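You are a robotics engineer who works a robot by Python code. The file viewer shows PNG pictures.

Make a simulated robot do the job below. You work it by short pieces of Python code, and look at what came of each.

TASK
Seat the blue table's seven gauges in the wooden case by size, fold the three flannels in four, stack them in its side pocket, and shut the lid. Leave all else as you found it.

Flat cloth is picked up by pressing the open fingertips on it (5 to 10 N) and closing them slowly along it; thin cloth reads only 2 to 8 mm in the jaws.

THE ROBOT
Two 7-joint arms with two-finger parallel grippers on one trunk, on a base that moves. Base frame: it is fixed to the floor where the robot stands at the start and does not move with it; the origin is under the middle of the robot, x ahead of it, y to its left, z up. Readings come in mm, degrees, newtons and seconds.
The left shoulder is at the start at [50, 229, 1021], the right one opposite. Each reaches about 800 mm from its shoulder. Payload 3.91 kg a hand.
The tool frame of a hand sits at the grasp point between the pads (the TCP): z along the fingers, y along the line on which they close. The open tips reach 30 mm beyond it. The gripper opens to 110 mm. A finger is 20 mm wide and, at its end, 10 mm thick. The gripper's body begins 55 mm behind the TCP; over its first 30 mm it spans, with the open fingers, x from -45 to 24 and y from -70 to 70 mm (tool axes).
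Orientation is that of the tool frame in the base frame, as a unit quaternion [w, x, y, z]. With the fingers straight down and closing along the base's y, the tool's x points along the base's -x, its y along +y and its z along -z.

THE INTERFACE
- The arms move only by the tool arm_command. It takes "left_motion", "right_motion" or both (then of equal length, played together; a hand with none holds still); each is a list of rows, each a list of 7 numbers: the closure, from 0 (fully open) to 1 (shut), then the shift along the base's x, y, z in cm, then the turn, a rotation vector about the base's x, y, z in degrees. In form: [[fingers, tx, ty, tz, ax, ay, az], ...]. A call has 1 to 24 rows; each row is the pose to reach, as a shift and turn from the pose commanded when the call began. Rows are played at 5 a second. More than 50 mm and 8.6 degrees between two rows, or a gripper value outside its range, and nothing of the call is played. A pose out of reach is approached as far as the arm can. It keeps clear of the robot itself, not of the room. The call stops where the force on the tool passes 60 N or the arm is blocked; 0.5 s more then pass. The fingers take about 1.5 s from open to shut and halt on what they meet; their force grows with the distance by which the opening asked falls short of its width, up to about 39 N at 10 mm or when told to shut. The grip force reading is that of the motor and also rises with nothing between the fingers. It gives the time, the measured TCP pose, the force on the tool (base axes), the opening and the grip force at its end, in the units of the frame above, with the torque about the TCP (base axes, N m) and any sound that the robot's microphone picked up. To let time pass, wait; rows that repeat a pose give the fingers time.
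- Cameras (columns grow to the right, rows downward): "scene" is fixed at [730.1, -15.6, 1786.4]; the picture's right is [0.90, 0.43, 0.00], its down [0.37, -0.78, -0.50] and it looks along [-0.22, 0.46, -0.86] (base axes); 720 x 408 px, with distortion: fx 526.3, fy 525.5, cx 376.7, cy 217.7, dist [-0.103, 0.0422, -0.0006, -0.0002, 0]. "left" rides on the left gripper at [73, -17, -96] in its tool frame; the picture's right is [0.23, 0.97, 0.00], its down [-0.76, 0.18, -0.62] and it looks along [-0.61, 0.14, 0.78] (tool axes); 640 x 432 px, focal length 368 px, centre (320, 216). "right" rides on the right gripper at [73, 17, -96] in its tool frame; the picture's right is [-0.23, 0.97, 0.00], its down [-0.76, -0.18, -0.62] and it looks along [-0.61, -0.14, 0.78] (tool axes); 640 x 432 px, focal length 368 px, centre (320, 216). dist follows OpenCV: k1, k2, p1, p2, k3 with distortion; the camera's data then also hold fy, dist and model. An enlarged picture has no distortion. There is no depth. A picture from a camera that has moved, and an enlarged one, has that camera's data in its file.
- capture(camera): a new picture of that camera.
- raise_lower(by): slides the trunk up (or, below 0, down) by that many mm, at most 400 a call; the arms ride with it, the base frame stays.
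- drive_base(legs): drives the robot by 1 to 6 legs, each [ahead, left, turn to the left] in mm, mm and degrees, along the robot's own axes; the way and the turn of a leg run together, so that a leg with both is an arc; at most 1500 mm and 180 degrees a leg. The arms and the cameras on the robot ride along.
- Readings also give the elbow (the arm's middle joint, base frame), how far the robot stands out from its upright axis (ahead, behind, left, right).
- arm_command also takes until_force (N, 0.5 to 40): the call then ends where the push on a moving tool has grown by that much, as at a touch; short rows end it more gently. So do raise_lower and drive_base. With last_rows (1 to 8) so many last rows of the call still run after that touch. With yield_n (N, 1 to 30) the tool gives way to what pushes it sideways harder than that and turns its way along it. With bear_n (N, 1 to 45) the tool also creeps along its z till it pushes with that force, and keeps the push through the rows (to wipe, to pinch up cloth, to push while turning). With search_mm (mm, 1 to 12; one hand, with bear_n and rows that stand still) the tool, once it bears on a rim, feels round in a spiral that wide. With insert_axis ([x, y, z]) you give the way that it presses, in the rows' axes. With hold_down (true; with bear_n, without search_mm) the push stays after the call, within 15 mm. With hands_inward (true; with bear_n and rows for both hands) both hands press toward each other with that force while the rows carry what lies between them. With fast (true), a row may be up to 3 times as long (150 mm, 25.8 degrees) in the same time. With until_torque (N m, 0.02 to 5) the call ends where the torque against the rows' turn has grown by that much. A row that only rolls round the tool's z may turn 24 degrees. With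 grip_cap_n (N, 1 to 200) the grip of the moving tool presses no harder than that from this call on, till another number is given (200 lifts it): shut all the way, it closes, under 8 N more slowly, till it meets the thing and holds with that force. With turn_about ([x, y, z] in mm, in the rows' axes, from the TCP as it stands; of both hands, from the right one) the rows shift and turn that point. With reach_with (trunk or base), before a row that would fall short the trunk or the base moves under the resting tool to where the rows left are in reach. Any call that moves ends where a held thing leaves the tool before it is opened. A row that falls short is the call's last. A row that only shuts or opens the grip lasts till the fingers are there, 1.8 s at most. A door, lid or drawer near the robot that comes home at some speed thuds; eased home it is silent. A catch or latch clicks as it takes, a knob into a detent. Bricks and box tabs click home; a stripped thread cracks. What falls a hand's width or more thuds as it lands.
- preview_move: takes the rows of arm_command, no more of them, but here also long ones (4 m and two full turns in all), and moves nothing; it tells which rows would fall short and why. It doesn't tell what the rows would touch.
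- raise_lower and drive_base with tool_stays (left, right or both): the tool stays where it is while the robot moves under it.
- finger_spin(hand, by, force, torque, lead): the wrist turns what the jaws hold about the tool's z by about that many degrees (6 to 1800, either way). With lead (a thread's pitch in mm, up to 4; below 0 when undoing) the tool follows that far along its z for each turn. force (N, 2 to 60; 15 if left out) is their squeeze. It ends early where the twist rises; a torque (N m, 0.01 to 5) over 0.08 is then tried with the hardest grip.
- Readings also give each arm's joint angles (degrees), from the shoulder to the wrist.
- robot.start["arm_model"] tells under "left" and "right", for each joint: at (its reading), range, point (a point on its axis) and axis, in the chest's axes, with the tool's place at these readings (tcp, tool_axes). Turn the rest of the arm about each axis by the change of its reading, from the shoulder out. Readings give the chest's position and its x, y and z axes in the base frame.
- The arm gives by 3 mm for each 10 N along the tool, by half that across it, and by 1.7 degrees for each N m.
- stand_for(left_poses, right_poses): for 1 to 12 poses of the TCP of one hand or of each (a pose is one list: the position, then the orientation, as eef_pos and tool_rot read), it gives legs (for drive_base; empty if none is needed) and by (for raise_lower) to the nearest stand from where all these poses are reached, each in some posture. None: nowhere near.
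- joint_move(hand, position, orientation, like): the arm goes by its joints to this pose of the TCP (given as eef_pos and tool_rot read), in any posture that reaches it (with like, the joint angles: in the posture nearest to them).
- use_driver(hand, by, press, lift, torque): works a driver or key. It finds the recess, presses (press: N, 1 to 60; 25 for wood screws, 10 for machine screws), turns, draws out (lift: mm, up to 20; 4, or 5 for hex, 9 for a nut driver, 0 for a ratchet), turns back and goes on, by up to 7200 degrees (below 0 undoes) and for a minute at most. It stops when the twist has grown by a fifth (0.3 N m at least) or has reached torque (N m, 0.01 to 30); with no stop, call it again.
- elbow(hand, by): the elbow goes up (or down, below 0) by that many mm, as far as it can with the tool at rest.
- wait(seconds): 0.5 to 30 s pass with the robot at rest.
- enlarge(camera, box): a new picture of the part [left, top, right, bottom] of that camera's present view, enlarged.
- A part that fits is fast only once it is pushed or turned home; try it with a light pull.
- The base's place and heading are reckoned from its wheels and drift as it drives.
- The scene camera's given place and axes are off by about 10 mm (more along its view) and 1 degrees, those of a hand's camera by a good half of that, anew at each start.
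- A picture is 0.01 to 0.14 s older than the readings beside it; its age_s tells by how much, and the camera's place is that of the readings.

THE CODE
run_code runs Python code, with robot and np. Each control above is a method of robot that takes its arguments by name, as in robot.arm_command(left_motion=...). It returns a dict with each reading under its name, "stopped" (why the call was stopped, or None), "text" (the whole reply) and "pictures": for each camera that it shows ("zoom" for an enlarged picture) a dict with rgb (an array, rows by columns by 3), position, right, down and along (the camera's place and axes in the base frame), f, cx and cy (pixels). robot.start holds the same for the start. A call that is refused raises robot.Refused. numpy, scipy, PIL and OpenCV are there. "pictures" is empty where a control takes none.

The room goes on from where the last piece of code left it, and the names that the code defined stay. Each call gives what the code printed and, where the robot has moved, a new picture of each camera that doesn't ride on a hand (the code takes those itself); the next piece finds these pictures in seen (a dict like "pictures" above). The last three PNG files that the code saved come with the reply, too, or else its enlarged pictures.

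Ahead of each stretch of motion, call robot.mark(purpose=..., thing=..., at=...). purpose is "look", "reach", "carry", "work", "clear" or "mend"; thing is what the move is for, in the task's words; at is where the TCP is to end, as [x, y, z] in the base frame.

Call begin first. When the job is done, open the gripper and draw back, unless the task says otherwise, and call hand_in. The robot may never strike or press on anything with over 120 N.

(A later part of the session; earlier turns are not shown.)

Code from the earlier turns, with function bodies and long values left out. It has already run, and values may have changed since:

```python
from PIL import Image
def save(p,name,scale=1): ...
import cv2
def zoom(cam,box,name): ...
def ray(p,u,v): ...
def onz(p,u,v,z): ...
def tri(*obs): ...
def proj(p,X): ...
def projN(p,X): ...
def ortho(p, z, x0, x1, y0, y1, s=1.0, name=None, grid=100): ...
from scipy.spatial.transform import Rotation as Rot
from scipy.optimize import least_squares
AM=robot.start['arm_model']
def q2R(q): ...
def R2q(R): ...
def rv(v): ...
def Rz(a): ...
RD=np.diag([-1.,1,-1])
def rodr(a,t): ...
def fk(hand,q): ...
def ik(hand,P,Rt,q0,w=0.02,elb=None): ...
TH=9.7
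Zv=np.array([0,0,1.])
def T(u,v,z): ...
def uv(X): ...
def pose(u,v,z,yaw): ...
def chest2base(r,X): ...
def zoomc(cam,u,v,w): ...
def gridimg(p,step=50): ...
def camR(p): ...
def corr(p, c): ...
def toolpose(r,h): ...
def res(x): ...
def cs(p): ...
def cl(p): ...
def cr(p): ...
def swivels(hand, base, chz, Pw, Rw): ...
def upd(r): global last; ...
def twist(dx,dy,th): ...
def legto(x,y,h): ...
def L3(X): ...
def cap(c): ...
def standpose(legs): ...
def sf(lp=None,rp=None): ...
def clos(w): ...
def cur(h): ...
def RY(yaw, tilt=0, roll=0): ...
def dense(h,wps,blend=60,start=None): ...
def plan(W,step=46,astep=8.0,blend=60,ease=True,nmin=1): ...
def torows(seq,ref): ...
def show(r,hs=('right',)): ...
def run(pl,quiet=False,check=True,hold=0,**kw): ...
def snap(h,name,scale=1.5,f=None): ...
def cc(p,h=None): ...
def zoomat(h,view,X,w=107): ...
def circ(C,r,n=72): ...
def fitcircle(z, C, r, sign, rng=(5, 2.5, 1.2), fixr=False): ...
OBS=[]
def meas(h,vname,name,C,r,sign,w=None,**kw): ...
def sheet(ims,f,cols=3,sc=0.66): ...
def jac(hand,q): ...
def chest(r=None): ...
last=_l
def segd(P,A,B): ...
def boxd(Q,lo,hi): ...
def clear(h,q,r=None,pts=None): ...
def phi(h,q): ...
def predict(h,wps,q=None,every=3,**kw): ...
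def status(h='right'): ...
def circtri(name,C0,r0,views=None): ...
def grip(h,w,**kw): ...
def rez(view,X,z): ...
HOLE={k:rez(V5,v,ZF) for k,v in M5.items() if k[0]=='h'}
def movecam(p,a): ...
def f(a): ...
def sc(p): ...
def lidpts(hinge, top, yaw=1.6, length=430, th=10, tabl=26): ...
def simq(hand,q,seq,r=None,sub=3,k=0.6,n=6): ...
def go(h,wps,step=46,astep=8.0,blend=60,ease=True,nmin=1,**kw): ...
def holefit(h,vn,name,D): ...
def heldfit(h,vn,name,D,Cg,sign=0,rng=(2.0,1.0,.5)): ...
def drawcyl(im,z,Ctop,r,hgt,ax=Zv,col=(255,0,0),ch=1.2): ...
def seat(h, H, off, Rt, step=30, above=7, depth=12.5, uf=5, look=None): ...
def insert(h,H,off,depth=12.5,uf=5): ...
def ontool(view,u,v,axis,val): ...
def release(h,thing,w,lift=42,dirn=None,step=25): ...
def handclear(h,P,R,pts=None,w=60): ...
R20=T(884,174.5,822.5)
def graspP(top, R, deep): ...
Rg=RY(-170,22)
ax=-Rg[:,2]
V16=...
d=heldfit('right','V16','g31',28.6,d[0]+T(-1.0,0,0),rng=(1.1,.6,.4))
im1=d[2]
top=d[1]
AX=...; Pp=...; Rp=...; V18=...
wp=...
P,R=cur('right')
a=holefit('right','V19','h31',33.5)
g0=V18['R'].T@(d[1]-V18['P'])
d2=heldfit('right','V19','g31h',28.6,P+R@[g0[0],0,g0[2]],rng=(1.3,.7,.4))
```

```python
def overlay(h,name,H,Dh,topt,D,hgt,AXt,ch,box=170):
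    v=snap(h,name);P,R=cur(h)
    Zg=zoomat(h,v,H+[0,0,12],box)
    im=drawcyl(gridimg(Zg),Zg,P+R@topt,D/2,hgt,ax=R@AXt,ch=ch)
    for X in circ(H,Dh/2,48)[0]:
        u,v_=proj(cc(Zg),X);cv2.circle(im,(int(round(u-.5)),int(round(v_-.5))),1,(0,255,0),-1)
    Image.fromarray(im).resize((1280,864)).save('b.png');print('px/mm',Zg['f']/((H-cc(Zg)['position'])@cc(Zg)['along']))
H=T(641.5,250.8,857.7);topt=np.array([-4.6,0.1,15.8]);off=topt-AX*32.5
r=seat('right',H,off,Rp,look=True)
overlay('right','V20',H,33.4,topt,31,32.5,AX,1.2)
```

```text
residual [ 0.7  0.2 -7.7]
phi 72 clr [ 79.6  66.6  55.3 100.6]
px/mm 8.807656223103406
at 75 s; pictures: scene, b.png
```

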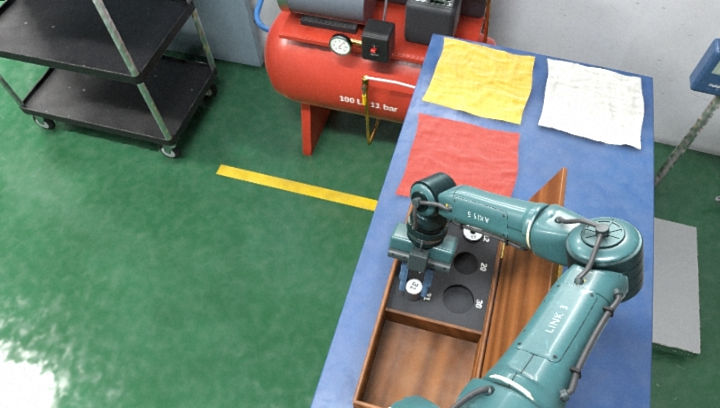

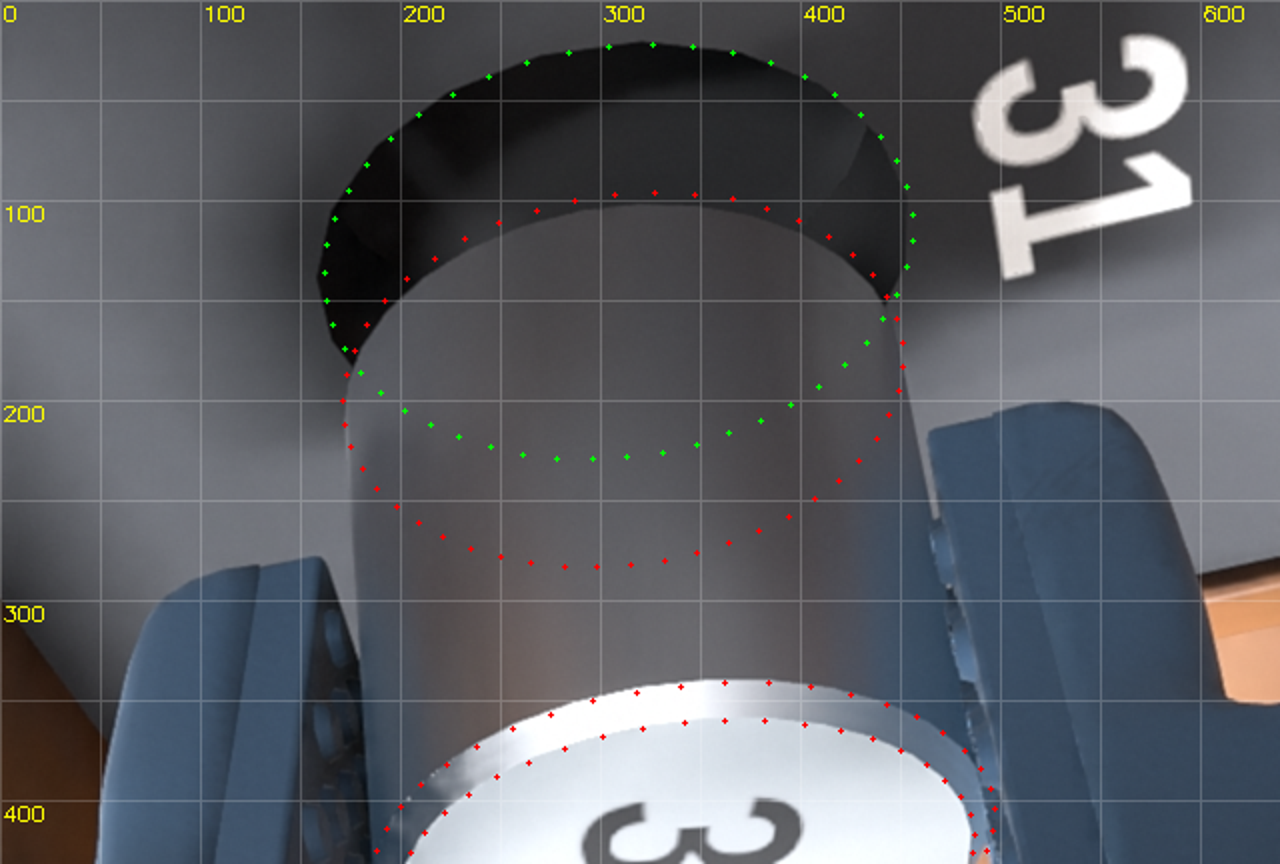

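```python
P,R=cur('right');off=topt-AX*32
r=insert('right',H+R@[0,-0.3,0],off)
V21=snap('right','V21',1.5,'r.png')
P,R=cur('right')
Rg=RY(-150,18);Pg=graspP(R20,Rg,8.5);ax=-Rg[:,2];print(uv(Pg))
wp=[(P+[0,0,45],R),(T(665,170,1160),RY(-110,20),66),(T(985,165,1160),RY(-145,18),74),(Pg+ax*200+T(12,-15,0),Rg),(Pg+ax*50,Rg),(Pg,Rg)]
qs=predict('right',wp,every=2,blend=[0,80,60,40,0])
print()
wp=[(P+[0,0,45],R),(T(665,330,1165),RY(-110,20),66),(T(990,330,1165),RY(-145,18),74),(Pg+ax*200+T(20,20,0),Rg),(Pg+ax*50,Rg),(Pg,Rg)]
qs=predict('right',wp,every=2,blend=[0,80,60,40,0])
```

```text
right t 76.9 tcp [641.6 262.  892.7] yaw -89.9 z [ -0.2 -37.7 -92.6] F [0.2, 0.5, -1.4] w 30.1 gf 30.4 elb [ 868.5  208.6 1222.1] q [ 44.2  81.3 -74.7  86.6 -73.9  70.4  56.2] chz 1265.5
   > right joints allow a turn about the tool's z of: [110.0, -230.0]
   > stopped in row 6 (right hand): the force on the tool changed by as much as was asked; the commanded pose now lies on the row's line, as far along as the tool got
bottom below foam 9.9 lateral [0.4 1. ]
[892.  179.1 842.5]
0 [641.6 262.  917.1] err 0 phi 73 elb [ 876.4  206.9 1232.1] clr [82.3 69.3 57.5 99.9] [ 46.  84. -73.  89. -74.  73.  58.]
2 [ 648.2  236.1 1000.3] err 0 phi 76 elb [ 914.9  189.7 1274.2] clr [133.9 121.2  96.9 114.4] [ 50.  94. -69. 104. -70.  78.  70.]
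4 [ 656.8  202.3 1081.9] err 0 phi 80 elb [ 949.5  163.1 1306.7] clr [155.6 168.  142.8 128.1] [ 55. 104. -62. 116. -65.  83.  83.]
6 [ 697.   173.4 1150.6] err 0 phi 80 elb [ 994.8  108.4 1341.9] clr [168.1 233.7 192.5 113.5] [ 60. 118. -57. 124. -56.  86.  90.]
8 [ 784.   168.1 1160. ] err 0 phi 77 elb [1037.6   17.3 1363.4] clr [178.3 276.9 196.9  52.7] [ 65. 137. -67. 126. -53.  87.  82.]
10 [ 872.7  166.8 1160. ] err 15 phi 78 elb [1054.5  -37.  1351.5] clr [179.8 282.1 193.8  34.9] [ 71. 147. -75. 121. -55.  91.  74.]
12 [ 959.9  167.3 1151.9] err 56 phi 83 elb [1062.1  -41.  1321.9] clr [174.8 264.5 193.9   8.3] [ 78. 147. -81. 112. -61.  97.  69.]
14 [ 965.8  186.  1071.1] err 36 phi 78 elb [1064.9  -42.5 1304.7] clr [171.2 254.1 147.5  37.7] [ 81. 147. -95. 108. -68.  85.  70.]
16 [940.7 192.4 986.7] err 0 phi 70 elb [1066.1  -41.3 1292.3] clr [168.  245.8 106.6  56.6] [  82.  146. -109.  108.  -72.   70.   73.]
18 [910.3 187.6 903.5] err 0 phi 62 elb [1059.5   -0.2 1267.3] clr [154.8 217.2  63.9  49.5] [  86.  138. -125.  105.  -76.   55.   76.]
20 [892.  179.1 842.5] err 0 phi 56 elb [1048.5   31.3 1241.9] clr [140.2 190.9  62.3  48.2] [  92.  131. -139.  101.  -78.   45.   78.]

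0 [641.6 262.  917.1] err 0 phi 73 elb [ 876.4  206.9 1232.1] clr [82.3 69.3 57.5 99.9] [ 46.  84. -73.  89. -74.  73.  58.]
2 [ 648.3  281.5 1002.7] err 0 phi 78 elb [ 900.5  197.7 1261.6] clr [117.2 104.3  93.4 113.7] [ 52.  90. -68.  93. -70.  83.  64.]
4 [ 657.   306.8 1087.4] err 0 phi 87 elb [ 912.   191.4 1274.7] clr [133.3 120.6 127.1 127.2] [ 58.  93. -60.  90. -69.  95.  70.]
6 [ 700.3  327.6 1156.8] err 0 phi 93 elb [ 934.8  176.  1291.4] clr [150.2 146.  159.1 108.9] [ 62.  99. -54.  86. -67. 104.  75.]
8 [ 788.  330. 1165.] err 0 phi 84 elb [ 981.8  128.7 1326.9] clr [162.8 208.6 195.1  50. ] [ 60. 113. -60.  86. -61.  99.  71.]
10 [ 876.7  330.  1165. ] err 0 phi 77 elb [1007.6   88.1 1348.1] clr [170.7 249.1 218.2  51.4] [ 60. 123. -69.  82. -57.  97.  65.]
12 [ 964.2  325.4 1158.9] err 0 phi 72 elb [1021.4   60.8 1355.4] clr [174.1 262.  246.5  88.2] [ 61. 129. -77.  74. -55.  95.  59.]
14 [ 976.7  275.8 1093.3] err 0 phi 66 elb [1042.3   16.7 1349.7] clr [175.7 268.  202.5  84.2] [ 67. 137. -91.  87. -55.  82.  61.]
16 [ 959.7  228.1 1020.9] err 0 phi 60 elb [1051.4   -5.9 1340.5] clr [175.5 267.2 140.7  66.5] [  70.  141. -104.   99.  -59.   68.   65.]
18 [927.4 202.6 942.2] err 0 phi 53 elb [1049.2   17.2 1320.8] clr [168.9 248.7  80.7  56.1] [  72.  136. -117.  104.  -63.   53.   69.]
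20 [897.4 182.2 861.5] err 0 phi 43 elb [1035.3   61.3 1287.5] clr [154.  214.6  62.4  48.4] [  78.  126. -134.  103.  -65.   37.   72.]
21 [892.  179.1 842.5] err 0 phi 41 elb [1029.2   73.9 1277.8] clr [148.9 203.5  62.3  48.2] [  80.  123. -139.  101.  -64.   34.   72.]
at 77 s; pictures: scene, r.png
```

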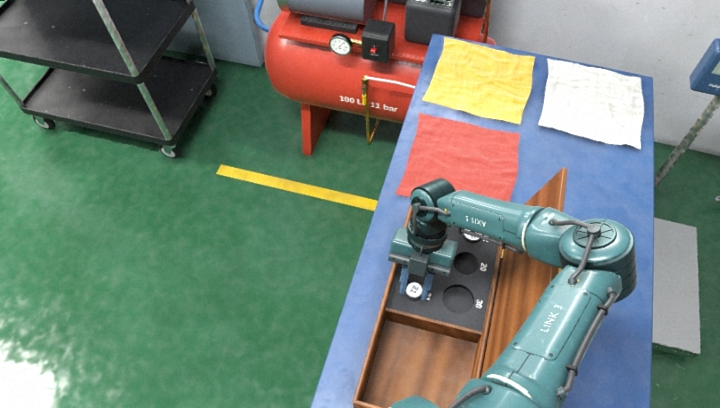

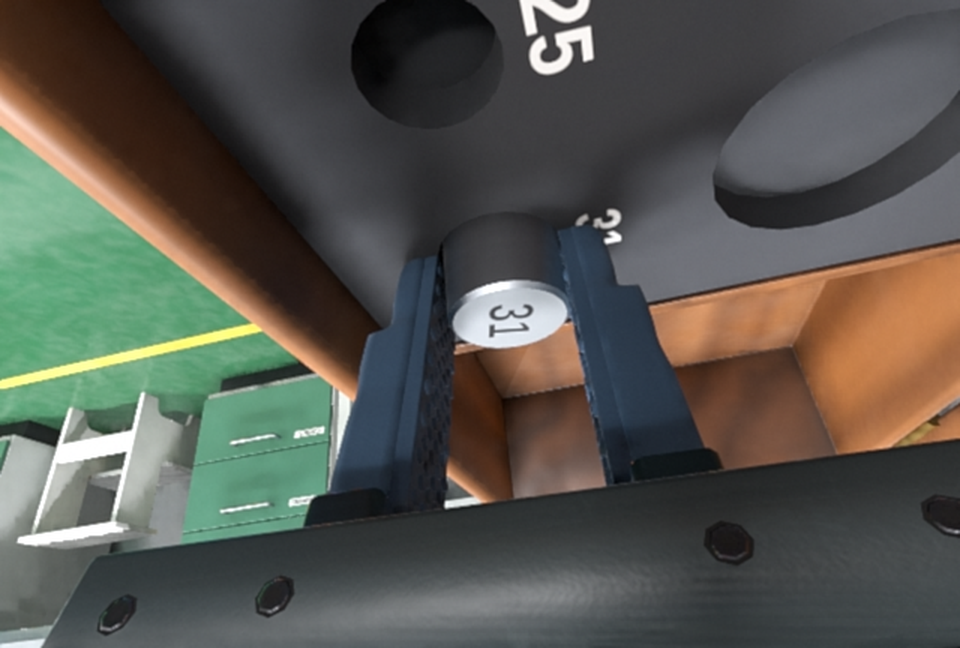

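```python
r=release('right','gauge 31',39)
robot.mark(purpose='reach',thing='ring gauge 20',at=L3(Pg))
wp=[(T(668,325,1165),RY(-110,20),66),(T(985,330,1165),RY(-145,18),74),(Pg+ax*200+T(20,20,0),Rg),(Pg+ax*45,Rg)]
r=go('right',wp,blend=[80,60,40]);status()
V22=snap('right','V22',1.5,'r.png')
d=heldfit('right','V22','r20',48.4,R20,rng=(6,2,.8));print(uv(d[1]))
b=meas('right','V22','r20b',d[0],10,1,rng=(2,1,.5))
sheet([d[2],b[2]],'a.png',2,1)
```

```text
right t 82.8 tcp [904.2 186.1 885.4] yaw -150.5 z [-26.8 -15.3 -95.1] F [0.2, 0.3, 0.7] w 72.1 gf 0.0 elb [1049.2   30.7 1284. ] q [  80.9  131.9 -129.5  104.2  -70.7   45.8   74.8] chz 1266.1
   > right joints allow a turn about the tool's z of: [190.0, -250.0]
phi 52 clr [156.8 220.7  63.   48.8]
V22 r20 [881.3 176.9 822.5] d=48.74 n 90
   in tool [-3.8 -3.3 67.4] by size [-3.  -3.1 65.8]
[882.5 177.3 823.8]
V22 r20b [881.4 176.8 822.5] d=20.02 n 90
at 83 s; pictures: scene, r.png, a.png
```

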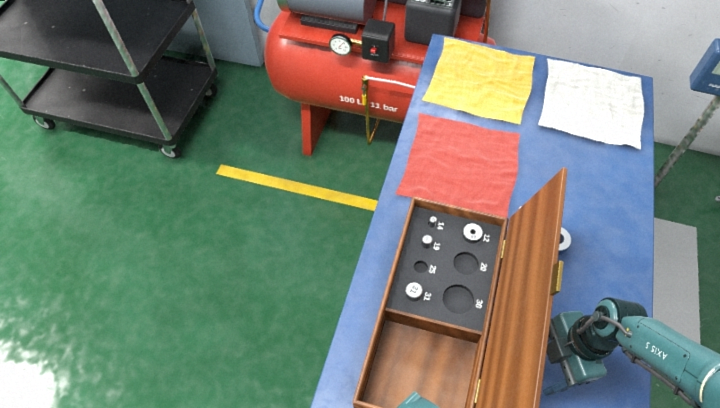

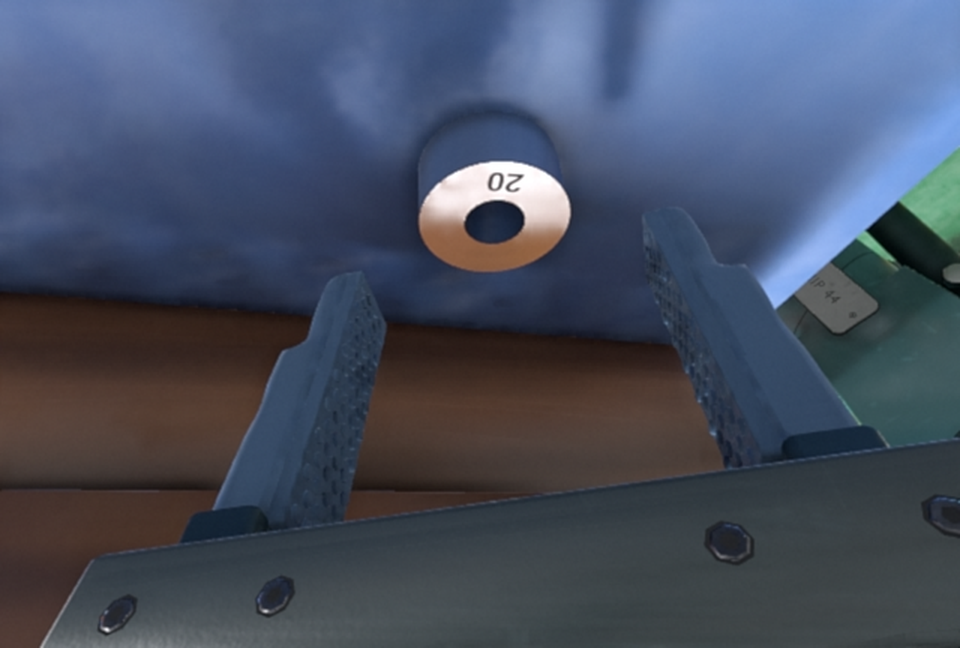

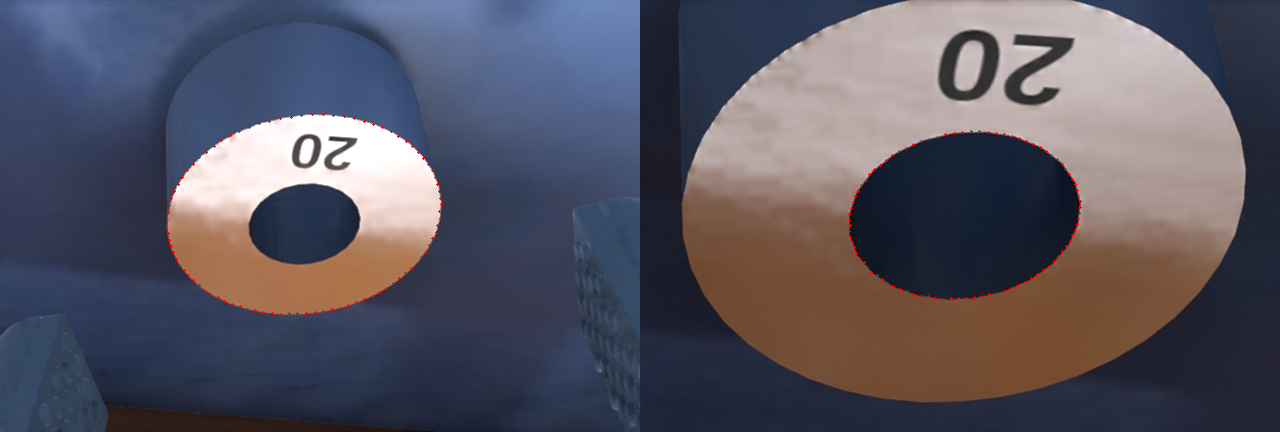

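```python
zz=[o for o in OBS if o[0]=='V22' and o[1]=='r20'][0][2]
top=rez(V22,d[0],823.0);dn=(np.array(cc(V22)['position'])-top);dn[2]=0;dn/=np.linalg.norm(dn)
for hh in(22,24,26,28): print(hh,min(proj(cc(zz),X)[1] for X in circ(top-[0,0,hh],24.3,90)[0]))
Pg=graspP(top,Rg,9.5)-dn*1.5
r=go('right',[(Pg,Rg,64)],step=24)
r=grip('right',39)
V23=snap('right','V23',1.5,'r.png');P,R=cur('right');AX=R.T@Zv;g0=R.T@(top-P);print(g0)
Rp=RY(-25,18);Pp=graspP(HOLE['h20']+[0,0,12],Rp,9.5)
wp=[(P+ax*60+[0,0,5],Rg),(P+ax*200+T(20,20,0),Rg),(T(980,335,1165),RY(-125,18)),(T(700,350,1165),RY(-55,18)),(Pp+T(-12,5,75),Rp),(Pp,Rp)]
qs=predict('right',wp,every=2,blend=[20,40,60,80,0])
```

```text
22 29.638509811332824
24 22.450461618491033
26 15.356004733927136
28 8.353323085344869
right t 83.8 tcp [889.2 181.9 842.1] yaw -149.7 z [-26.8 -15.9 -95. ] F [0.2, 0.1, 0.6] w 63.9 gf 0.0 elb [1039.    54.6 1259. ] q [  86.   126.7 -138.7  101.4  -71.9   40.    75.7] chz 1261.5
   > right joints allow a turn about the tool's z of: [190.0, -250.0]
right t 84.6 tcp [889.2 181.7 842.2] yaw -149.6 z [-26.6 -15.9 -95.1] F [0.7, -0.5, 0.6] w 47.3 gf 31.9 elb [1039.    54.6 1259. ] q [  86.   126.7 -138.6  101.4  -71.9   40.    75.7] chz 1261.5
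   > left_mean force: [-0.05, 0.34, 0.01]
   > right_mean force: [0.34, -0.1, 0.67]
   > right joints allow a turn about the tool's z of: [190.0, -250.0]
[-2.3  0.2 21. ]
0 [895.4 185.2 866.1] err 0 phi 50 elb [1043.5   45.  1274.6] clr [148.8 210.2  59.3  45.1] [  82.  129. -133.  103.  -71.   43.   75.]
2 [925.2 205.4 948.7] err 0 phi 55 elb [1050.5   12.5 1317.6] clr [165.9 247.2  79.8  52.2] [  72.  137. -115.  105.  -64.   55.   70.]
4 [ 958.7  233.8 1027.8] err 0 phi 58 elb [1047.    -0.7 1347.4] clr [173.7 269.7 143.8  64.1] [  67.  140. -102.   99.  -56.   68.   64.]
6 [ 971.6  285.4 1100.7] err 0 phi 63 elb [1030.9   35.3 1358.8] clr [173.5 269.5 203.7  73.5] [ 61. 134. -88.  84. -53.  85.  51.]
8 [ 957.7  330.2 1157.3] err 0 phi 66 elb [1004.3   81.  1365.2] clr [172.4 262.6 238.6  76.6] [ 54. 126. -74.  71. -54.  97.  39.]
10 [ 905.6  339.  1165. ] err 0 phi 67 elb [ 986.6  102.7 1369.5] clr [172.6 255.2 226.   54.1] [ 47. 122. -65.  75. -56.  99.  33.]
12 [ 842.6  342.4 1165. ] err 0 phi 69 elb [ 965.9  127.5 1366.7] clr [171.4 236.9 213.1  51.5] [ 41. 117. -54.  80. -59. 100.  29.]
14 [ 779.6  345.7 1165. ] err 0 phi 75 elb [ 938.8  157.8 1351.8] clr [167.6 206.8 203.9  54.2] [ 31. 110. -38.  81. -65. 104.  25.]
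16 [ 729.4  348.7 1152.4] err 0 phi 82 elb [ 910.4  185.4 1322.4] clr [159.9 166.5 180.   77.1] [ 16. 102. -17.  82. -73. 108.  19.]
18 [ 701.6  351.7 1088.4] err 0 phi 76 elb [ 886.7  200.1 1309.8] clr [157.3 147.9 155.6  85.3] [-12. 100.   2.  84. -77.  99.   7.]
20 [703.5 353.7 997.8] err 0 phi 61 elb [ 861.7  210.5 1308.4] clr [154.3 143.5 129.1  65. ] [-35. 103.   7.  84. -77.  81.  -5.]
22 [713.  350.8 908.1] err 0 phi 43 elb [ 817.1  224.4 1295.5] clr [145.8 134.  106.7  35.7] [-61. 109.  13.  79. -70.  62. -11.]
23 [716.2 349.4 888. ] err 5 phi 38 elb [ 803.3  227.1 1291.8] clr [145.5 133.5 106.3  39.7] [-66. 112.  13.  77. -66.  58. -13.]
at 85 s; pictures: scene, r.png
```

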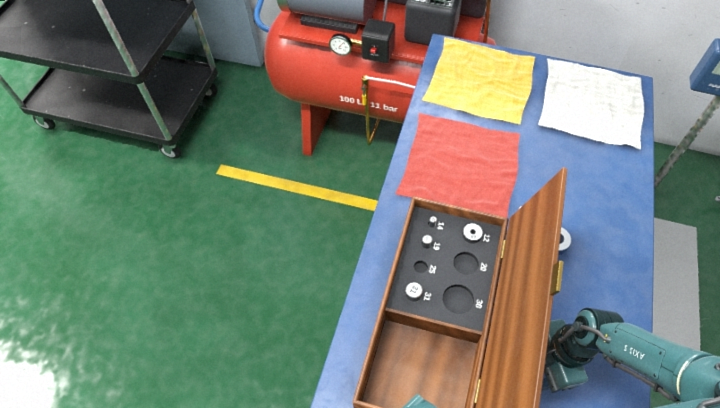

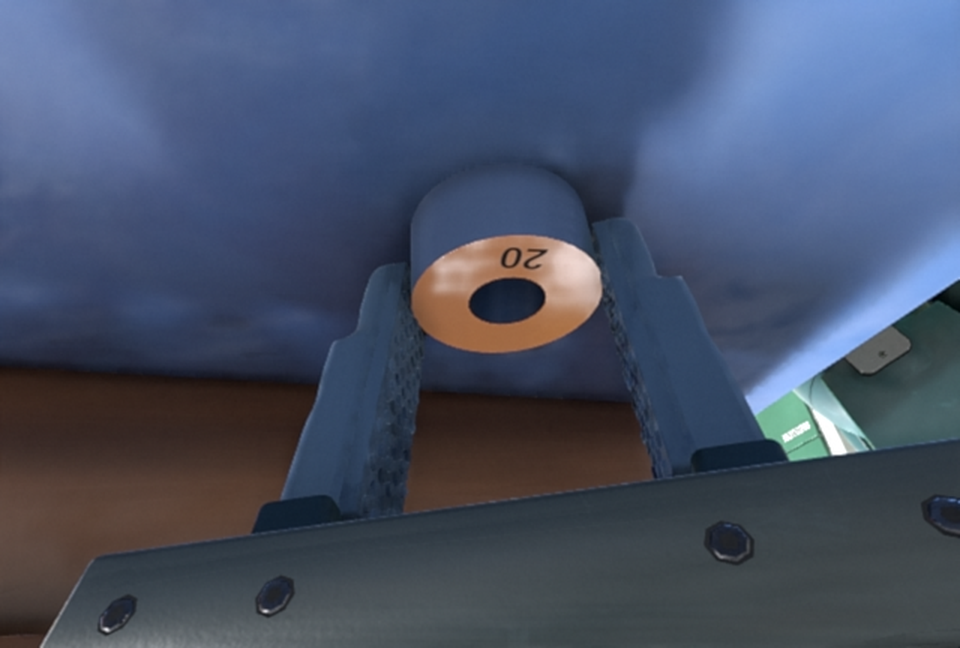

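```python
robot.mark(purpose='carry',thing='ring gauge 20',at=L3(Pp))
r=go('right',wp[:-1],blend=[20,40,60,80]);status()
V24=snap('right','V24',1.5,'r.png');P,R=cur('right')
print('axis',uv(R@AX)*100)
a=holefit('right','V24','h20',50.7)
d2=heldfit('right','V24','r20h',48.6,P+R@[g0[0],0,g0[2]],rng=(3,1,.5))
sheet([a[2],d2[2]],'a.png',2,1)
```

```text
right t 89.5 tcp [703.4 353.9 962. ] yaw -25.2 z [ 27.7 -13.4 -95.2] F [-0.4, 0.9, -2.4] w 47.1 gf 31.6 elb [ 842.5  217.3 1308. ] q [-46.1 105.8   9.7  82.4 -74.4  73.1  -9.4] chz 1261.6
   > right joints allow a turn about the tool's z of: [220.0, -160.0]
phi 53 clr [154.1 143.4 122.5  58. ]
axis [  0.5   0.5 100. ]
V24 h20 [725.3 343.9 857. ] d=50.23 n 71
   by size [725.6 343.7 856.5]
V24 r20h [711.9 349.5 942.8] d=48.54 n 70
   in tool [-3.2 -0.3 21.3] by size [-3.1 -0.3 21. ]
at 89 s; pictures: scene, r.png, a.png
```

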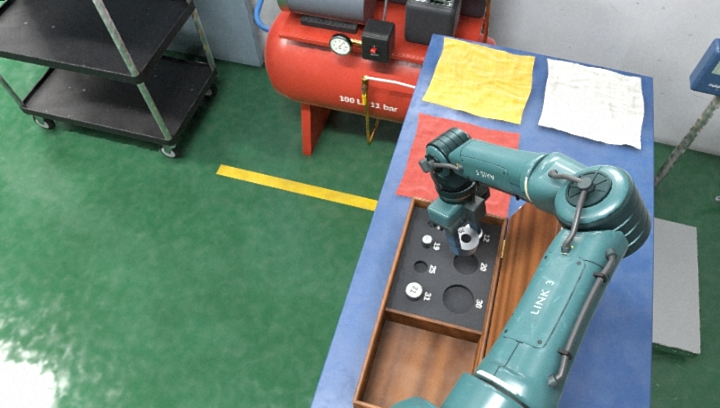

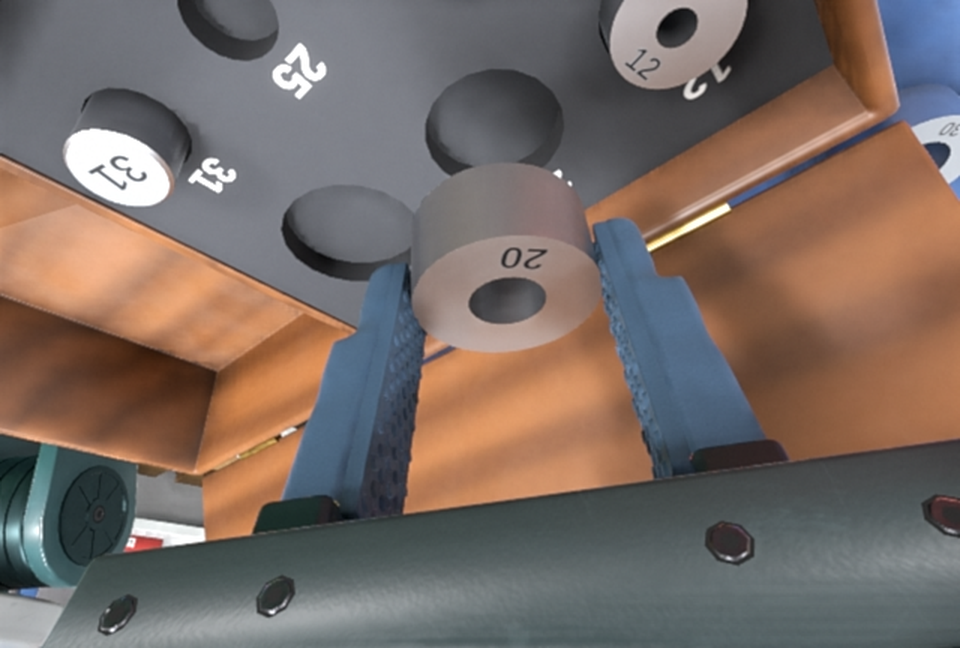

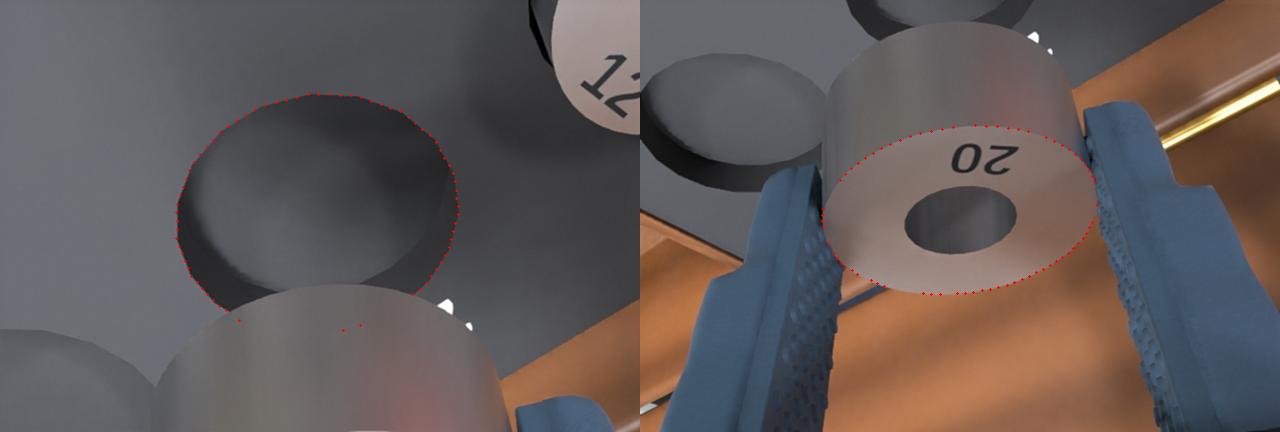

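```python
H=T(725.5,343.8,856.7);topt=np.array([-3.1,-0.2,21.1]);off=topt-AX*24
r=seat('right',H,off,Rp,look=True)
overlay('right','V25',H,50.7,topt,48.6,24,AX,0,box=220)
```

```text
residual [-0.4 -0.6 -7.2]
phi 44 clr [142.8 130.9 100.6  31. ]
px/mm 6.779957648770481
at 90 s; pictures: scene, b.png
```

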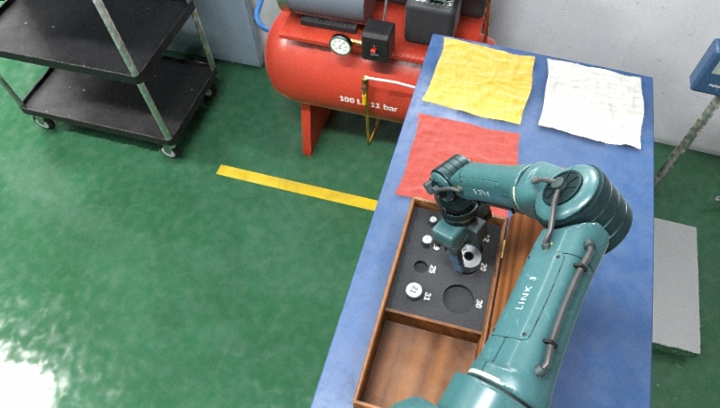

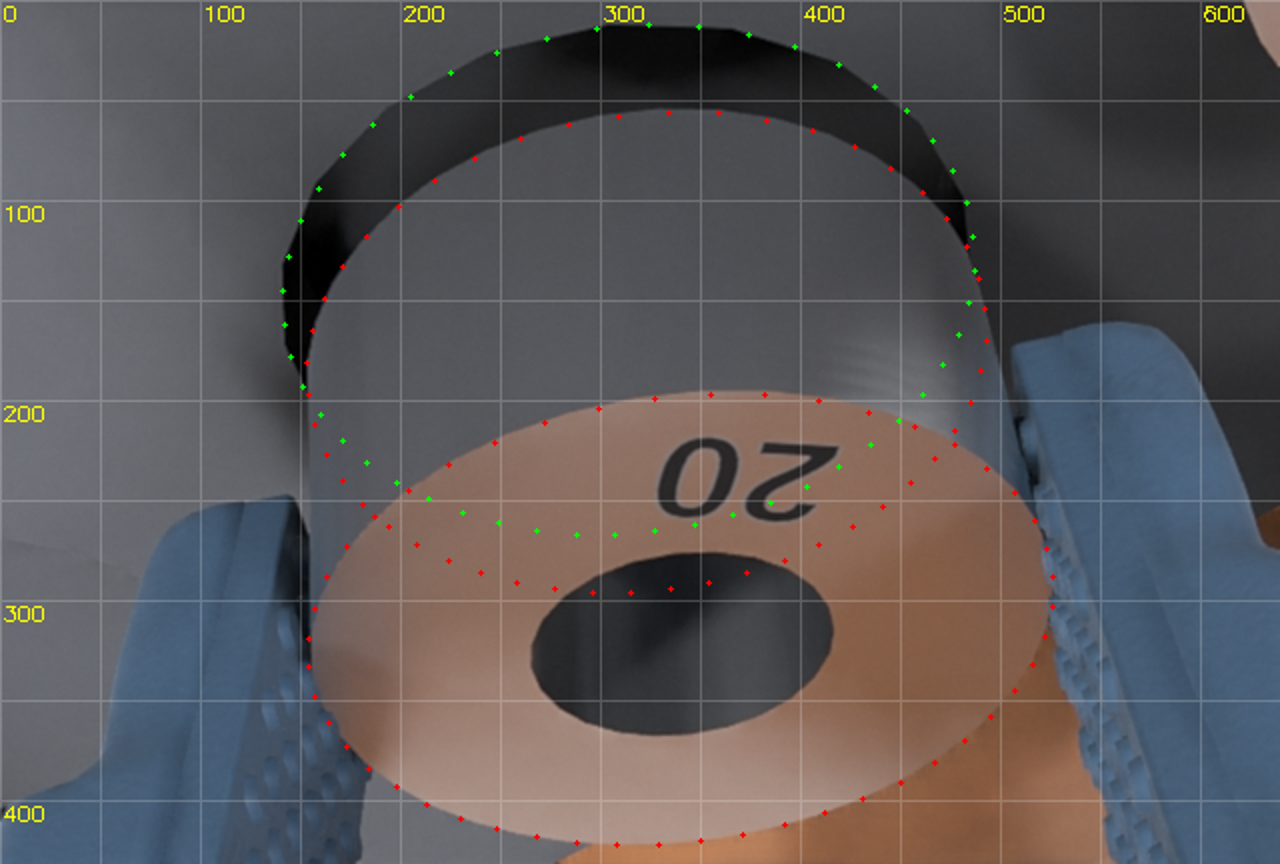

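```python
r=insert('right',H,off+[0.3,0,0])
V26=snap('right','V26',1.5,'r.png')
```

```text
right t 92.0 tcp [717.7 347.8 891. ] yaw -24.8 z [ 27.7 -12.8 -95.2] F [-0.4, 0.5, -2.5] w 47.1 gf 31.8 elb [ 806.8  226.4 1293.2] q [-64.7 111.   11.5  78.4 -66.9  58.  -12.2] chz 1261.7
   > right joints allow a turn about the tool's z of: [200.0, -160.0]
   > stopped in row 5 (right hand): the force on the tool changed by as much as was asked; the commanded pose now lies on the row's line, as far along as the tool got
bottom below foam 8.9 lateral [ 0.2 -0. ]
at 92 s; pictures: scene, r.png
```

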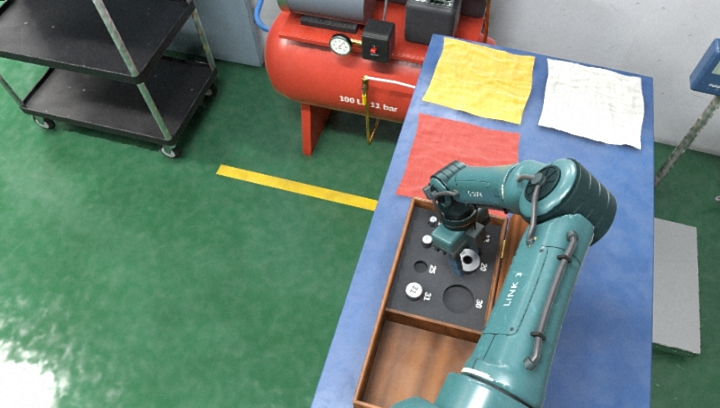

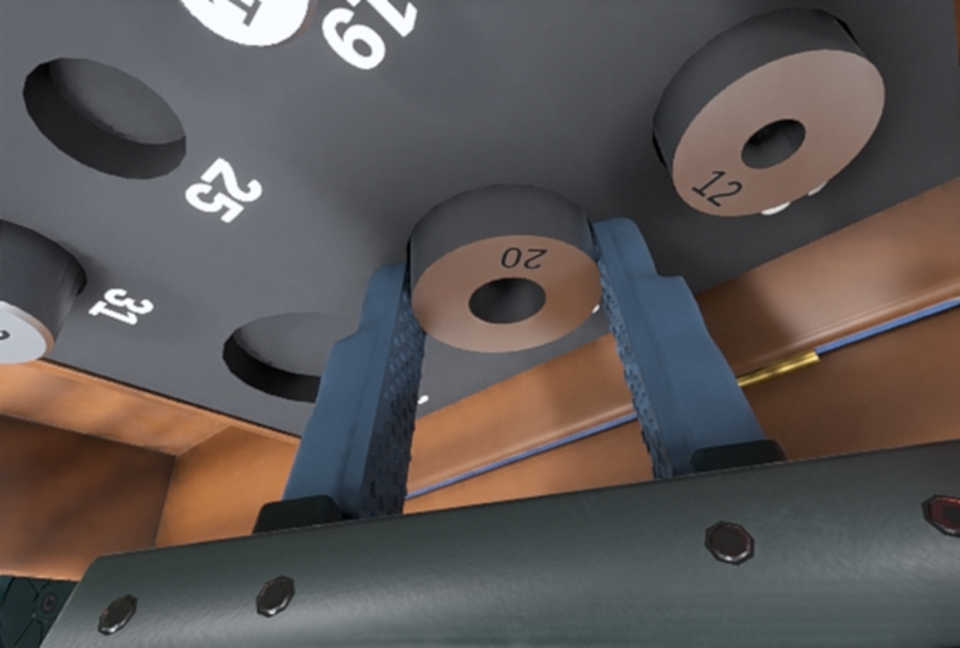

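```python
r=release('right','ring gauge 20',54,dirn=T(-10,4,45))
V27=snap('right','V27',1.5,'r.png');status()
d=heldfit('right','V27','r20s',48.6,H+[0,0,12],rng=(3,1,.5));print(uv(d[1]))
# postures for the front stand
def post(hand,Pc,Rc_,ph,seeds=None):
    sg=1 if hand=='left' else -1
    S=np.array(AM[hand]['point'][1]);W=Pc-190*Rc_[:,2];n=W-S;D=np.linalg.norm(n);n/=D
    a=(310.6**2-300.6**2+D*D)/(2*D);rad=np.sqrt(max(310.6**2-a*a,0));e1=Zv-n*n[2];e1/=np.linalg.norm(e1);e2=np.cross(e1,n)*sg
    E=S+a*n+rad*(np.cos(np.radians(ph))*e1+np.sin(np.radians(ph))*e2);rg=np.array(AM[hand]['range']);out=[]
    for q0 in seeds or ([60,40,-50*-sg,80,-90*-sg,70,0],[60,40,50*-sg,80,90*-sg,70,0],[60,40,0,80,-90*-sg,-70,0],[60,40,0,80,90*-sg,-70,0],[60,40,0,80,-90*-sg,70,120],[60,40,0,80,-90*-sg,70,-120]):
        def f(q):
            p,R,pts=fk(hand,q);return np.concatenate([p-Pc,Rot.from_matrix(R@Rc_.T).as_rotvec()*300,pts[3]-E])
        s=least_squares(f,np.clip(q0,rg[:,0]+2,rg[:,1]-2),bounds=(rg[:,0],rg[:,1]),max_nfev=40)
        if s.cost<4 and not any(np.abs(s.x-o).max()<2 for o in out): out.append(s.x)
    return D,out
for hand,P in(('right',(430,-190,-160)),('right',(450,80,-320)),('right',(220,80,-320)),('right',(220,-190,-320)),('left',(350,220,-160)),('left',(450,320,-320)),('left',(220,320,-320)),('left',(220,30,-320))):
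    for ph in(60,90,120):
        D,o=post(hand,np.array(P,float),RD,ph);print(hand,P,ph,int(D),[q.round() for q in o])
```

```text
phi 45 clr [159.7 149.3 120.4  46.9]
V27 r20s [726.3 343.4 868.7] d=48.25 n 87
   in tool [ 1.6  0.5 70.4] by size [ 1.3  0.4 71.1]
[726.8 343.2 868.1]
right (430, -190, -160) 60 383 [array([ 126.,   40., -130.,  110.,  -68.,   68., -123.]), array([ 126.,   40., -130.,  110.,  112.,  -68.,   57.])]
right (430, -190, -160) 90 383 [array([  94.,   48.,  -89.,  110.,  -86.,   93., -118.]), array([ 94.,  48., -89., 110.,  94., -92.,  62.])]
right (430, -190, -160) 120 383 []
right (450, 80, -320) 60 521 [array([  94.,   -8., -122.,   70.,  -74.,   61., -107.]), array([  94.,   -8., -122.,   70.,  106.,  -61.,   73.])]
right (450, 80, -320) 90 521 [array([  78.,   -2.,  -99.,   70.,  -99.,   78., -106.]), array([ 78.,  -2., -99.,  70.,  81., -78.,  74.])]
right (450, 80, -320) 120 521 [array([  61.,   -3.,  -75.,   70., -123.,   95., -112.]), array([ 61.,  -3., -75.,  70.,  57., -95.,  68.])]
right (220, 80, -320) 60 375 [array([ 101.,  -15., -121.,  112.,  -92.,   54.,  -55.]), array([ 101.,  -15., -121.,  112.,   87.,  -54.,  125.])]
right (220, 80, -320) 90 375 [array([  78.,   -5., -108.,  112., -107.,   79.,  -60.]), array([  78.,   -5., -108.,  112.,   73.,  -79.,  120.])]
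right (220, 80, -320) 120 375 [array([  54.,   -1.,  -91.,  112., -124.,  102.,  -71.]), array([  54.,   -1.,  -91.,  112.,   56., -102.,  109.])]
right (220, -190, -320) 60 217 []
right (220, -190, -320) 90 217 []
right (220, -190, -320) 120 217 []
left (350, 220, -160) 60 301 [array([ 138.,   49., -139.,  128.,  -71.,   66., -118.]), array([ 138.,   49., -139.,  128.,  109.,  -66.,   62.])]
left (350, 220, -160) 90 301 [array([  95.,   61.,  -90.,  128.,  -85.,   92., -112.]), array([ 95.,  61., -90., 128.,  95., -92.,  68.])]
left (350, 220, -160) 120 301 []
left (450, 320, -320) 60 430 [array([ 105.,   53., -135.,   98.,  -85.,   56., -140.]), array([ 105.,   53., -135.,   98.,   95.,  -56.,   40.])]
left (450, 320, -320) 90 430 [array([  66.,   60.,  -82.,   98., -104.,   79., -141.]), array([ 66.,  60., -82.,  98.,  76., -79.,  39.])]
left (450, 320, -320) 120 430 [array([  34.,   48.,  -35.,   98., -123.,  100., -150.]), array([  34.,   48.,  -35.,   98.,   57., -100.,   30.])]
left (220, 320, -320) 60 232 [array([-30., 103., -12., 143.,  60., -56.,  64.])]
left (220, 320, -320) 90 232 [array([ -42.,   74.,   11.,  143., -123.,   81., -132.]), array([-42.,  74.,  11., 143.,  57., -81.,  48.])]
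left (220, 320, -320) 120 232 [array([ -31.,   47.,   12.,  143., -132.,  104., -149.]), array([ -31.,   47.,   12.,  143.,   48., -104.,   31.])]
left (220, 30, -320) 60 292 [array([ 102.,    3., -128.,  130., -107.,   54.,  -51.]), array([ 102.,    3., -128.,  130.,   73.,  -54.,  129.])]
left (220, 30, -320) 90 292 [array([  78.,   16., -111.,  130., -115.,   80.,  -61.]), array([  78.,   16., -111.,  130.,   65.,  -80.,  119.])]
left (220, 30, -320) 120 292 [array([  50.,   20.,  -88.,  130., -127.,  104.,  -75.]), array([  50.,   20.,  -88.,  130.,   53., -104.,  105.])]
at 93 s; pictures: scene, r.png
```

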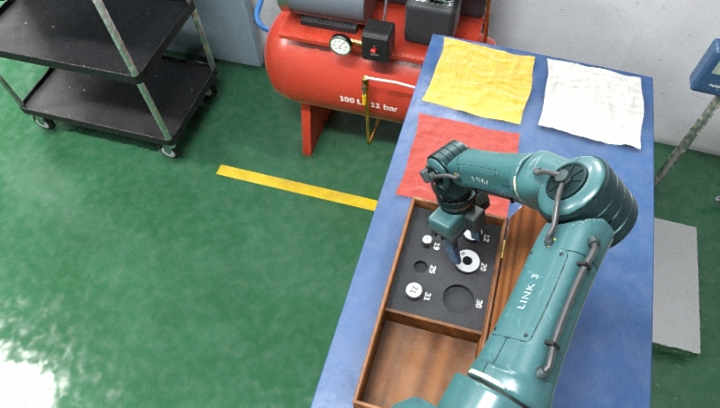

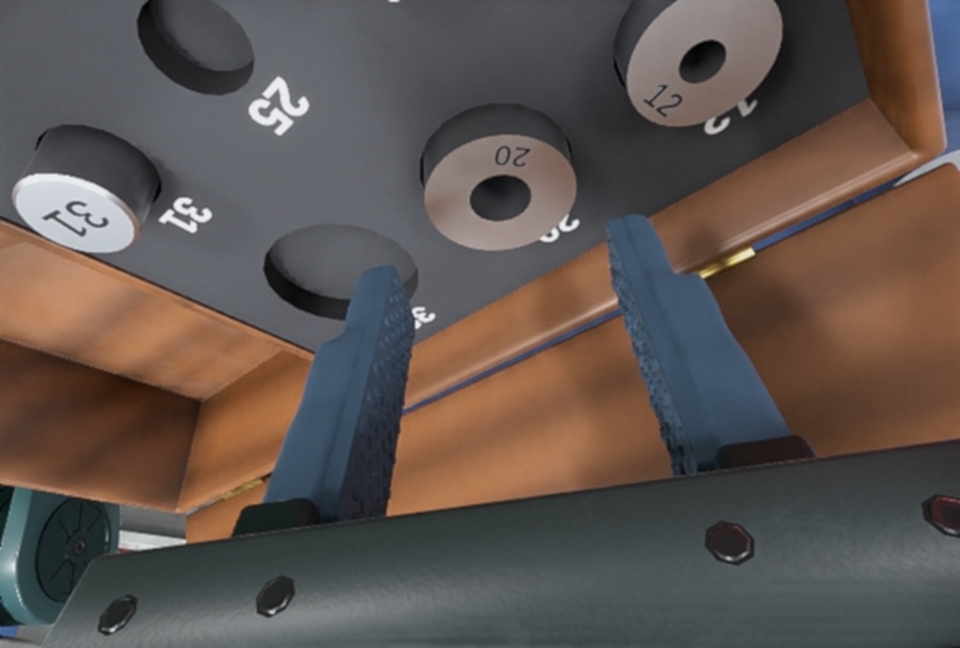

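```python
def rel(f,l,z,yaw=0,tilt=0,r=None):
    x,y,h=(r or last)['robot x, y, heading'];return np.array([x,y,0])+Rz(h)@np.array([f,l,0])+[0,0,z],RY(h-TH+yaw,tilt)
PRt,RRt=rel(400,-170,1100,0,10);PLt,RLt=rel(370,240,1100,0,10)
print(uv(PRt),uv(PLt))
W={'right':[(T(640,330,1060),RY(15,15),60),(PRt,RRt,55)],'left':[(rel(330,270,1260)[0],rel(0,0,0,0,5)[1],80),(PLt,RLt,55)]}
pl=plan(W,blend=100)
print(len(pl['right']))
for h in pl:
    qs=simq(h,last[h+'_joint angles'],pl[h]);o,Rc=chest()
    for i,(q_,s) in enumerate(zip(qs,pl[h])):
        if i%3==0 or i==len(qs)-1: print(h,i,uv(s[0]),'err %.0f'%np.linalg.norm(Rc@fk(h,q_)[0]+o-s[0]),'phi %.0f'%phi(h,q_),'elb',uv(o+Rc@fk(h,q_)[2][3]),'clr',clear(h,q_),q_.round())
print(robot.preview_move(**{h+'_motion':torows(pl[h][:24],cur(h)) for h in pl})['text'])
```

```text
[ 427.5   47.8 1100. ] [ 245.3 -320.7 1100. ]
23
right 0 [700.6 349.  949.7] err 0 phi 46 elb [ 826.   218.9 1320.2] clr [165.7 157.  129.5  60.9] [-47. 110.   5.  84. -71.  66. -12.]
right 3 [ 659.   333.4 1021.4] err 0 phi 53 elb [ 833.8  207.  1357.8] clr [173.9 193.7 179.9 135.8] [-30. 113.   0.  95. -77.  72. -25.]
right 6 [ 618.   296.8 1057.7] err 0 phi 55 elb [ 828.6  199.1 1381.8] clr [178.3 218.3 214.5 169.4] [-26. 117.   3. 106. -80.  73. -36.]
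right 9 [ 583.4  254.8 1070.6] err 0 phi 56 elb [ 816.   195.9 1395.2] clr [180.4 233.1 234.4 196.3] [-27. 120.   9. 114. -82.  71. -48.]
right 12 [ 545.9  205.  1077.7] err 0 phi 55 elb [ 791.5  193.6 1407.6] clr [182.1 249.6 256.6 232.3] [-31. 125.  17. 121. -84.  68. -59.]
right 15 [ 508.3  155.1 1084.8] err 0 phi 55 elb [ 760.6  190.  1417.5] clr [182.7 267.  279.8 272.9] [-36. 130.  26. 125. -84.  64. -72.]
right 18 [ 470.7  105.2 1091.9] err 0 phi 55 elb [ 725.8  184.9 1422.6] clr [182.7 283.8 301.6 314.5] [-41. 135.  35. 126. -82.  61. -87.]
right 21 [ 433.1   55.3 1098.9] err 0 phi 55 elb [ 688.2  178.  1421.5] clr [182.7 299.2 319.2 334.1] [ -47.  141.   45.  124.  -80.   59. -105.]
right 22 [ 427.5   47.8 1100. ] err 0 phi 56 elb [ 682.5  177.4 1419.9] clr [182.7 300.5 320.5 336.5] [ -48.  141.   46.  124.  -80.   59. -107.]
left 0 [ 285.3 -415.5 1412.3] err 0 phi 61 elb [ 442.1 -652.6 1501.1] clr [577.3 838.5 839.9 734.2] [   8.  139.   27.  100.  -33.  106. -152.]
left 3 [ 271.5 -383.1 1310.6] err 0 phi 62 elb [ 400.6 -663.6 1472.5] clr [577.3 853.8 781.8 692. ] [   1.  131.   29.  117.  -43.   90. -141.]
left 6 [ 263.1 -363.4 1246.6] err 0 phi 62 elb [ 371.2 -657.9 1457.1] clr [577.3 858.1 744.6 672.7] [  -7.  128.   30.  124.  -52.   80. -135.]
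left 9 [ 259.5 -354.8 1217.7] err 0 phi 62 elb [ 354.9 -653.1 1447.5] clr [577.3 859.3 729.  659.4] [ -13.  127.   31.  127.  -57.   76. -131.]
left 12 [ 256.  -346.4 1189.1] err 0 phi 62 elb [ 340.  -645.8 1439.8] clr [577.3 859.1 714.4 647.5] [ -18.  126.   32.  129.  -63.   71. -128.]
left 15 [ 252.6 -338.2 1160.8] err 0 phi 61 elb [ 325.8 -636.  1433.2] clr [577.3 857.5 700.9 637.1] [ -24.  127.   32.  130.  -68.   67. -125.]
left 18 [ 249.2 -330.1 1132.5] err 0 phi 59 elb [ 311.6 -623.8 1427. ] clr [577.3 854.6 688.3 627.7] [ -29.  128.   32.  131.  -74.   63. -121.]
left 21 [ 245.8 -321.9 1104.2] err 0 phi 58 elb [ 297.5 -609.  1420.4] clr [577.3 850.2 676.7 618.5] [ -35.  129.   32.  131.  -80.   58. -117.]
left 22 [ 245.3 -320.7 1100. ] err 0 phi 58 elb [ 295.2 -606.9 1418.8] clr [577.3 849.6 675.  617.1] [ -36.  130.   32.  131.  -81.   58. -116.]
every row is in reach
at 93 s; pictures: scene
```

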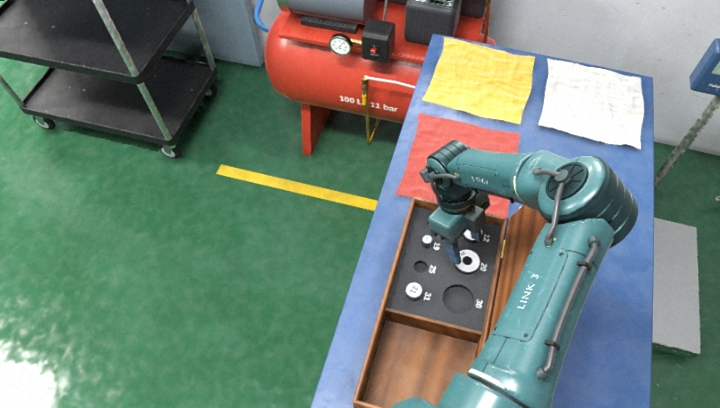

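```python
o,Rc=chest()
def natural(h,P,R,ph=80):
    D,oo=post(h,Rc.T@(P-o),Rc.T@R,ph,seeds=([90,40,-100,100,-85,80,-110],));return oo[0]
PRt,RRt=rel(420,-170,1080,0,12);PLt,RLt=rel(400,230,1080,0,12)
qR=natural('right',PRt,RRt);qL=natural('left',PLt,RLt);print(qR,qL)
robot.mark(purpose='reach',thing='gauge 25',at=L3(T(817,518,848)))
r=go('right',[(T(655,335,1050),RY(5,15),55)]);status()
q0=np.array(last['right_joint angles']);ok=True
for h,qa,qb in(('right',q0,qR),('left',np.array(last['left_joint angles']),qL)):
    for s in np.linspace(0,1,6):
        q=qa+(qb-qa)*s;p,R_,J=fk(h,q);c=clear(h,q);print(h,uv(o+Rc@p),uv(o+Rc@J[3]),c)
        if c.min()<40: ok=False
if ok:
    r=upd(robot.joint_move(hand='right',position=L3(PRt),orientation=R2q(RRt),like=[float(a) for a in qR]));show(r)
    r=upd(robot.joint_move(hand='left',position=L3(PLt),orientation=R2q(RLt),like=[float(a) for a in qL]));show(r,('left',))
    print(r['stands out'])
```

```text
[ 103.4   48.  -104.6  121.   -96.3   77.9 -106.2] [ 108.5   59.8 -110.2  126.1  -96.1   76.2 -113.8]
right t 94.9 tcp [ 654.6  335.1 1049.5] yaw 4.8 z [ 26.3   2.4 -96.4] F [-0.6, 0.4, -0.1] w 54.1 gf 0.1 elb [ 842.1  202.  1364.1] q [-24.8 113.2  -0.4  95.8 -77.   76.2 -26.5] chz 1261.7
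   > right joints allow a turn about the tool's z of: [220.0, -140.0]
phi 56 clr [174.5 199.5 191.6 145.9]
right [ 655.   335.1 1049.3] [ 842.7  202.3 1364.1] [174.5 199.5 191.6 145.9]
right [ 669.9  303.4 1012.8] [ 897.9  194.9 1309.5] [156.5 150.1 129.6 117.1]
right [606.8 241.7 980.4] [ 892.   201.2 1242.3] [ 96.1  83.1  82.4 158.9]
right [512.7 166.  990.1] [ 832.2  217.9 1206.1] [ 56.4  43.4  63.4 241.8]
right [ 441.3   95.  1032.2] [ 748.9  229.9 1228.3] [114.9 101.9 121.9 322.1]
right [ 410.3   57.9 1080. ] [ 681.   218.3 1308.2] [177.2 206.9 226.9 344. ]
left [ 288.  -421.5 1431.4] [ 455.1 -645.4 1510.5] [577.2 831.7 843.1 743.6]
left [ 233.  -527.6 1356.3] [ 461.4 -728.1 1428. ] [577.2 858.8 878.8 824.4]
left [ 198.2 -536.9 1242.5] [ 429.  -759.4 1335.3] [577.2 869.  888.5 822.7]
left [ 185.8 -458.7 1151.7] [ 366.3 -739.3 1271.3] [577.2 867.7 862.3 764.6]
left [ 201.7 -358.2 1103.6] [ 298.3 -683.4 1261.9] [577.2 859.4 769.4 679.6]
left [ 224.5 -296.8 1080. ] [ 254.9 -614.3 1309.5] [577.2 846.3 671.4 613.2]
right t 99.6 tcp [ 410.8   57.8 1080.4] yaw -210.4 z [-18.2  10.5 -97.8] F [-0.1, 0.7, 0.5] w 54.1 gf 0.0 elb [ 682.   220.3 1300. ] q [ 101.1   48.5 -101.9  121.1  -97.2   79.5 -106.5] chz 1262.0
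left t 103.7 tcp [ 224.4 -296.8 1080.5] yaw -210.6 z [-17.8  11.  -97.8] F [0.0, 0.7, 0.1] w 110.0 gf 0.1 elb [ 253.6 -616.4 1301. ] q [ 105.2   60.5 -106.4  126.2  -96.8   77.8 -114.1] chz 1261.9
[450.0, 300.0, 550.0, 510.0]
at 104 s; pictures: scene
```

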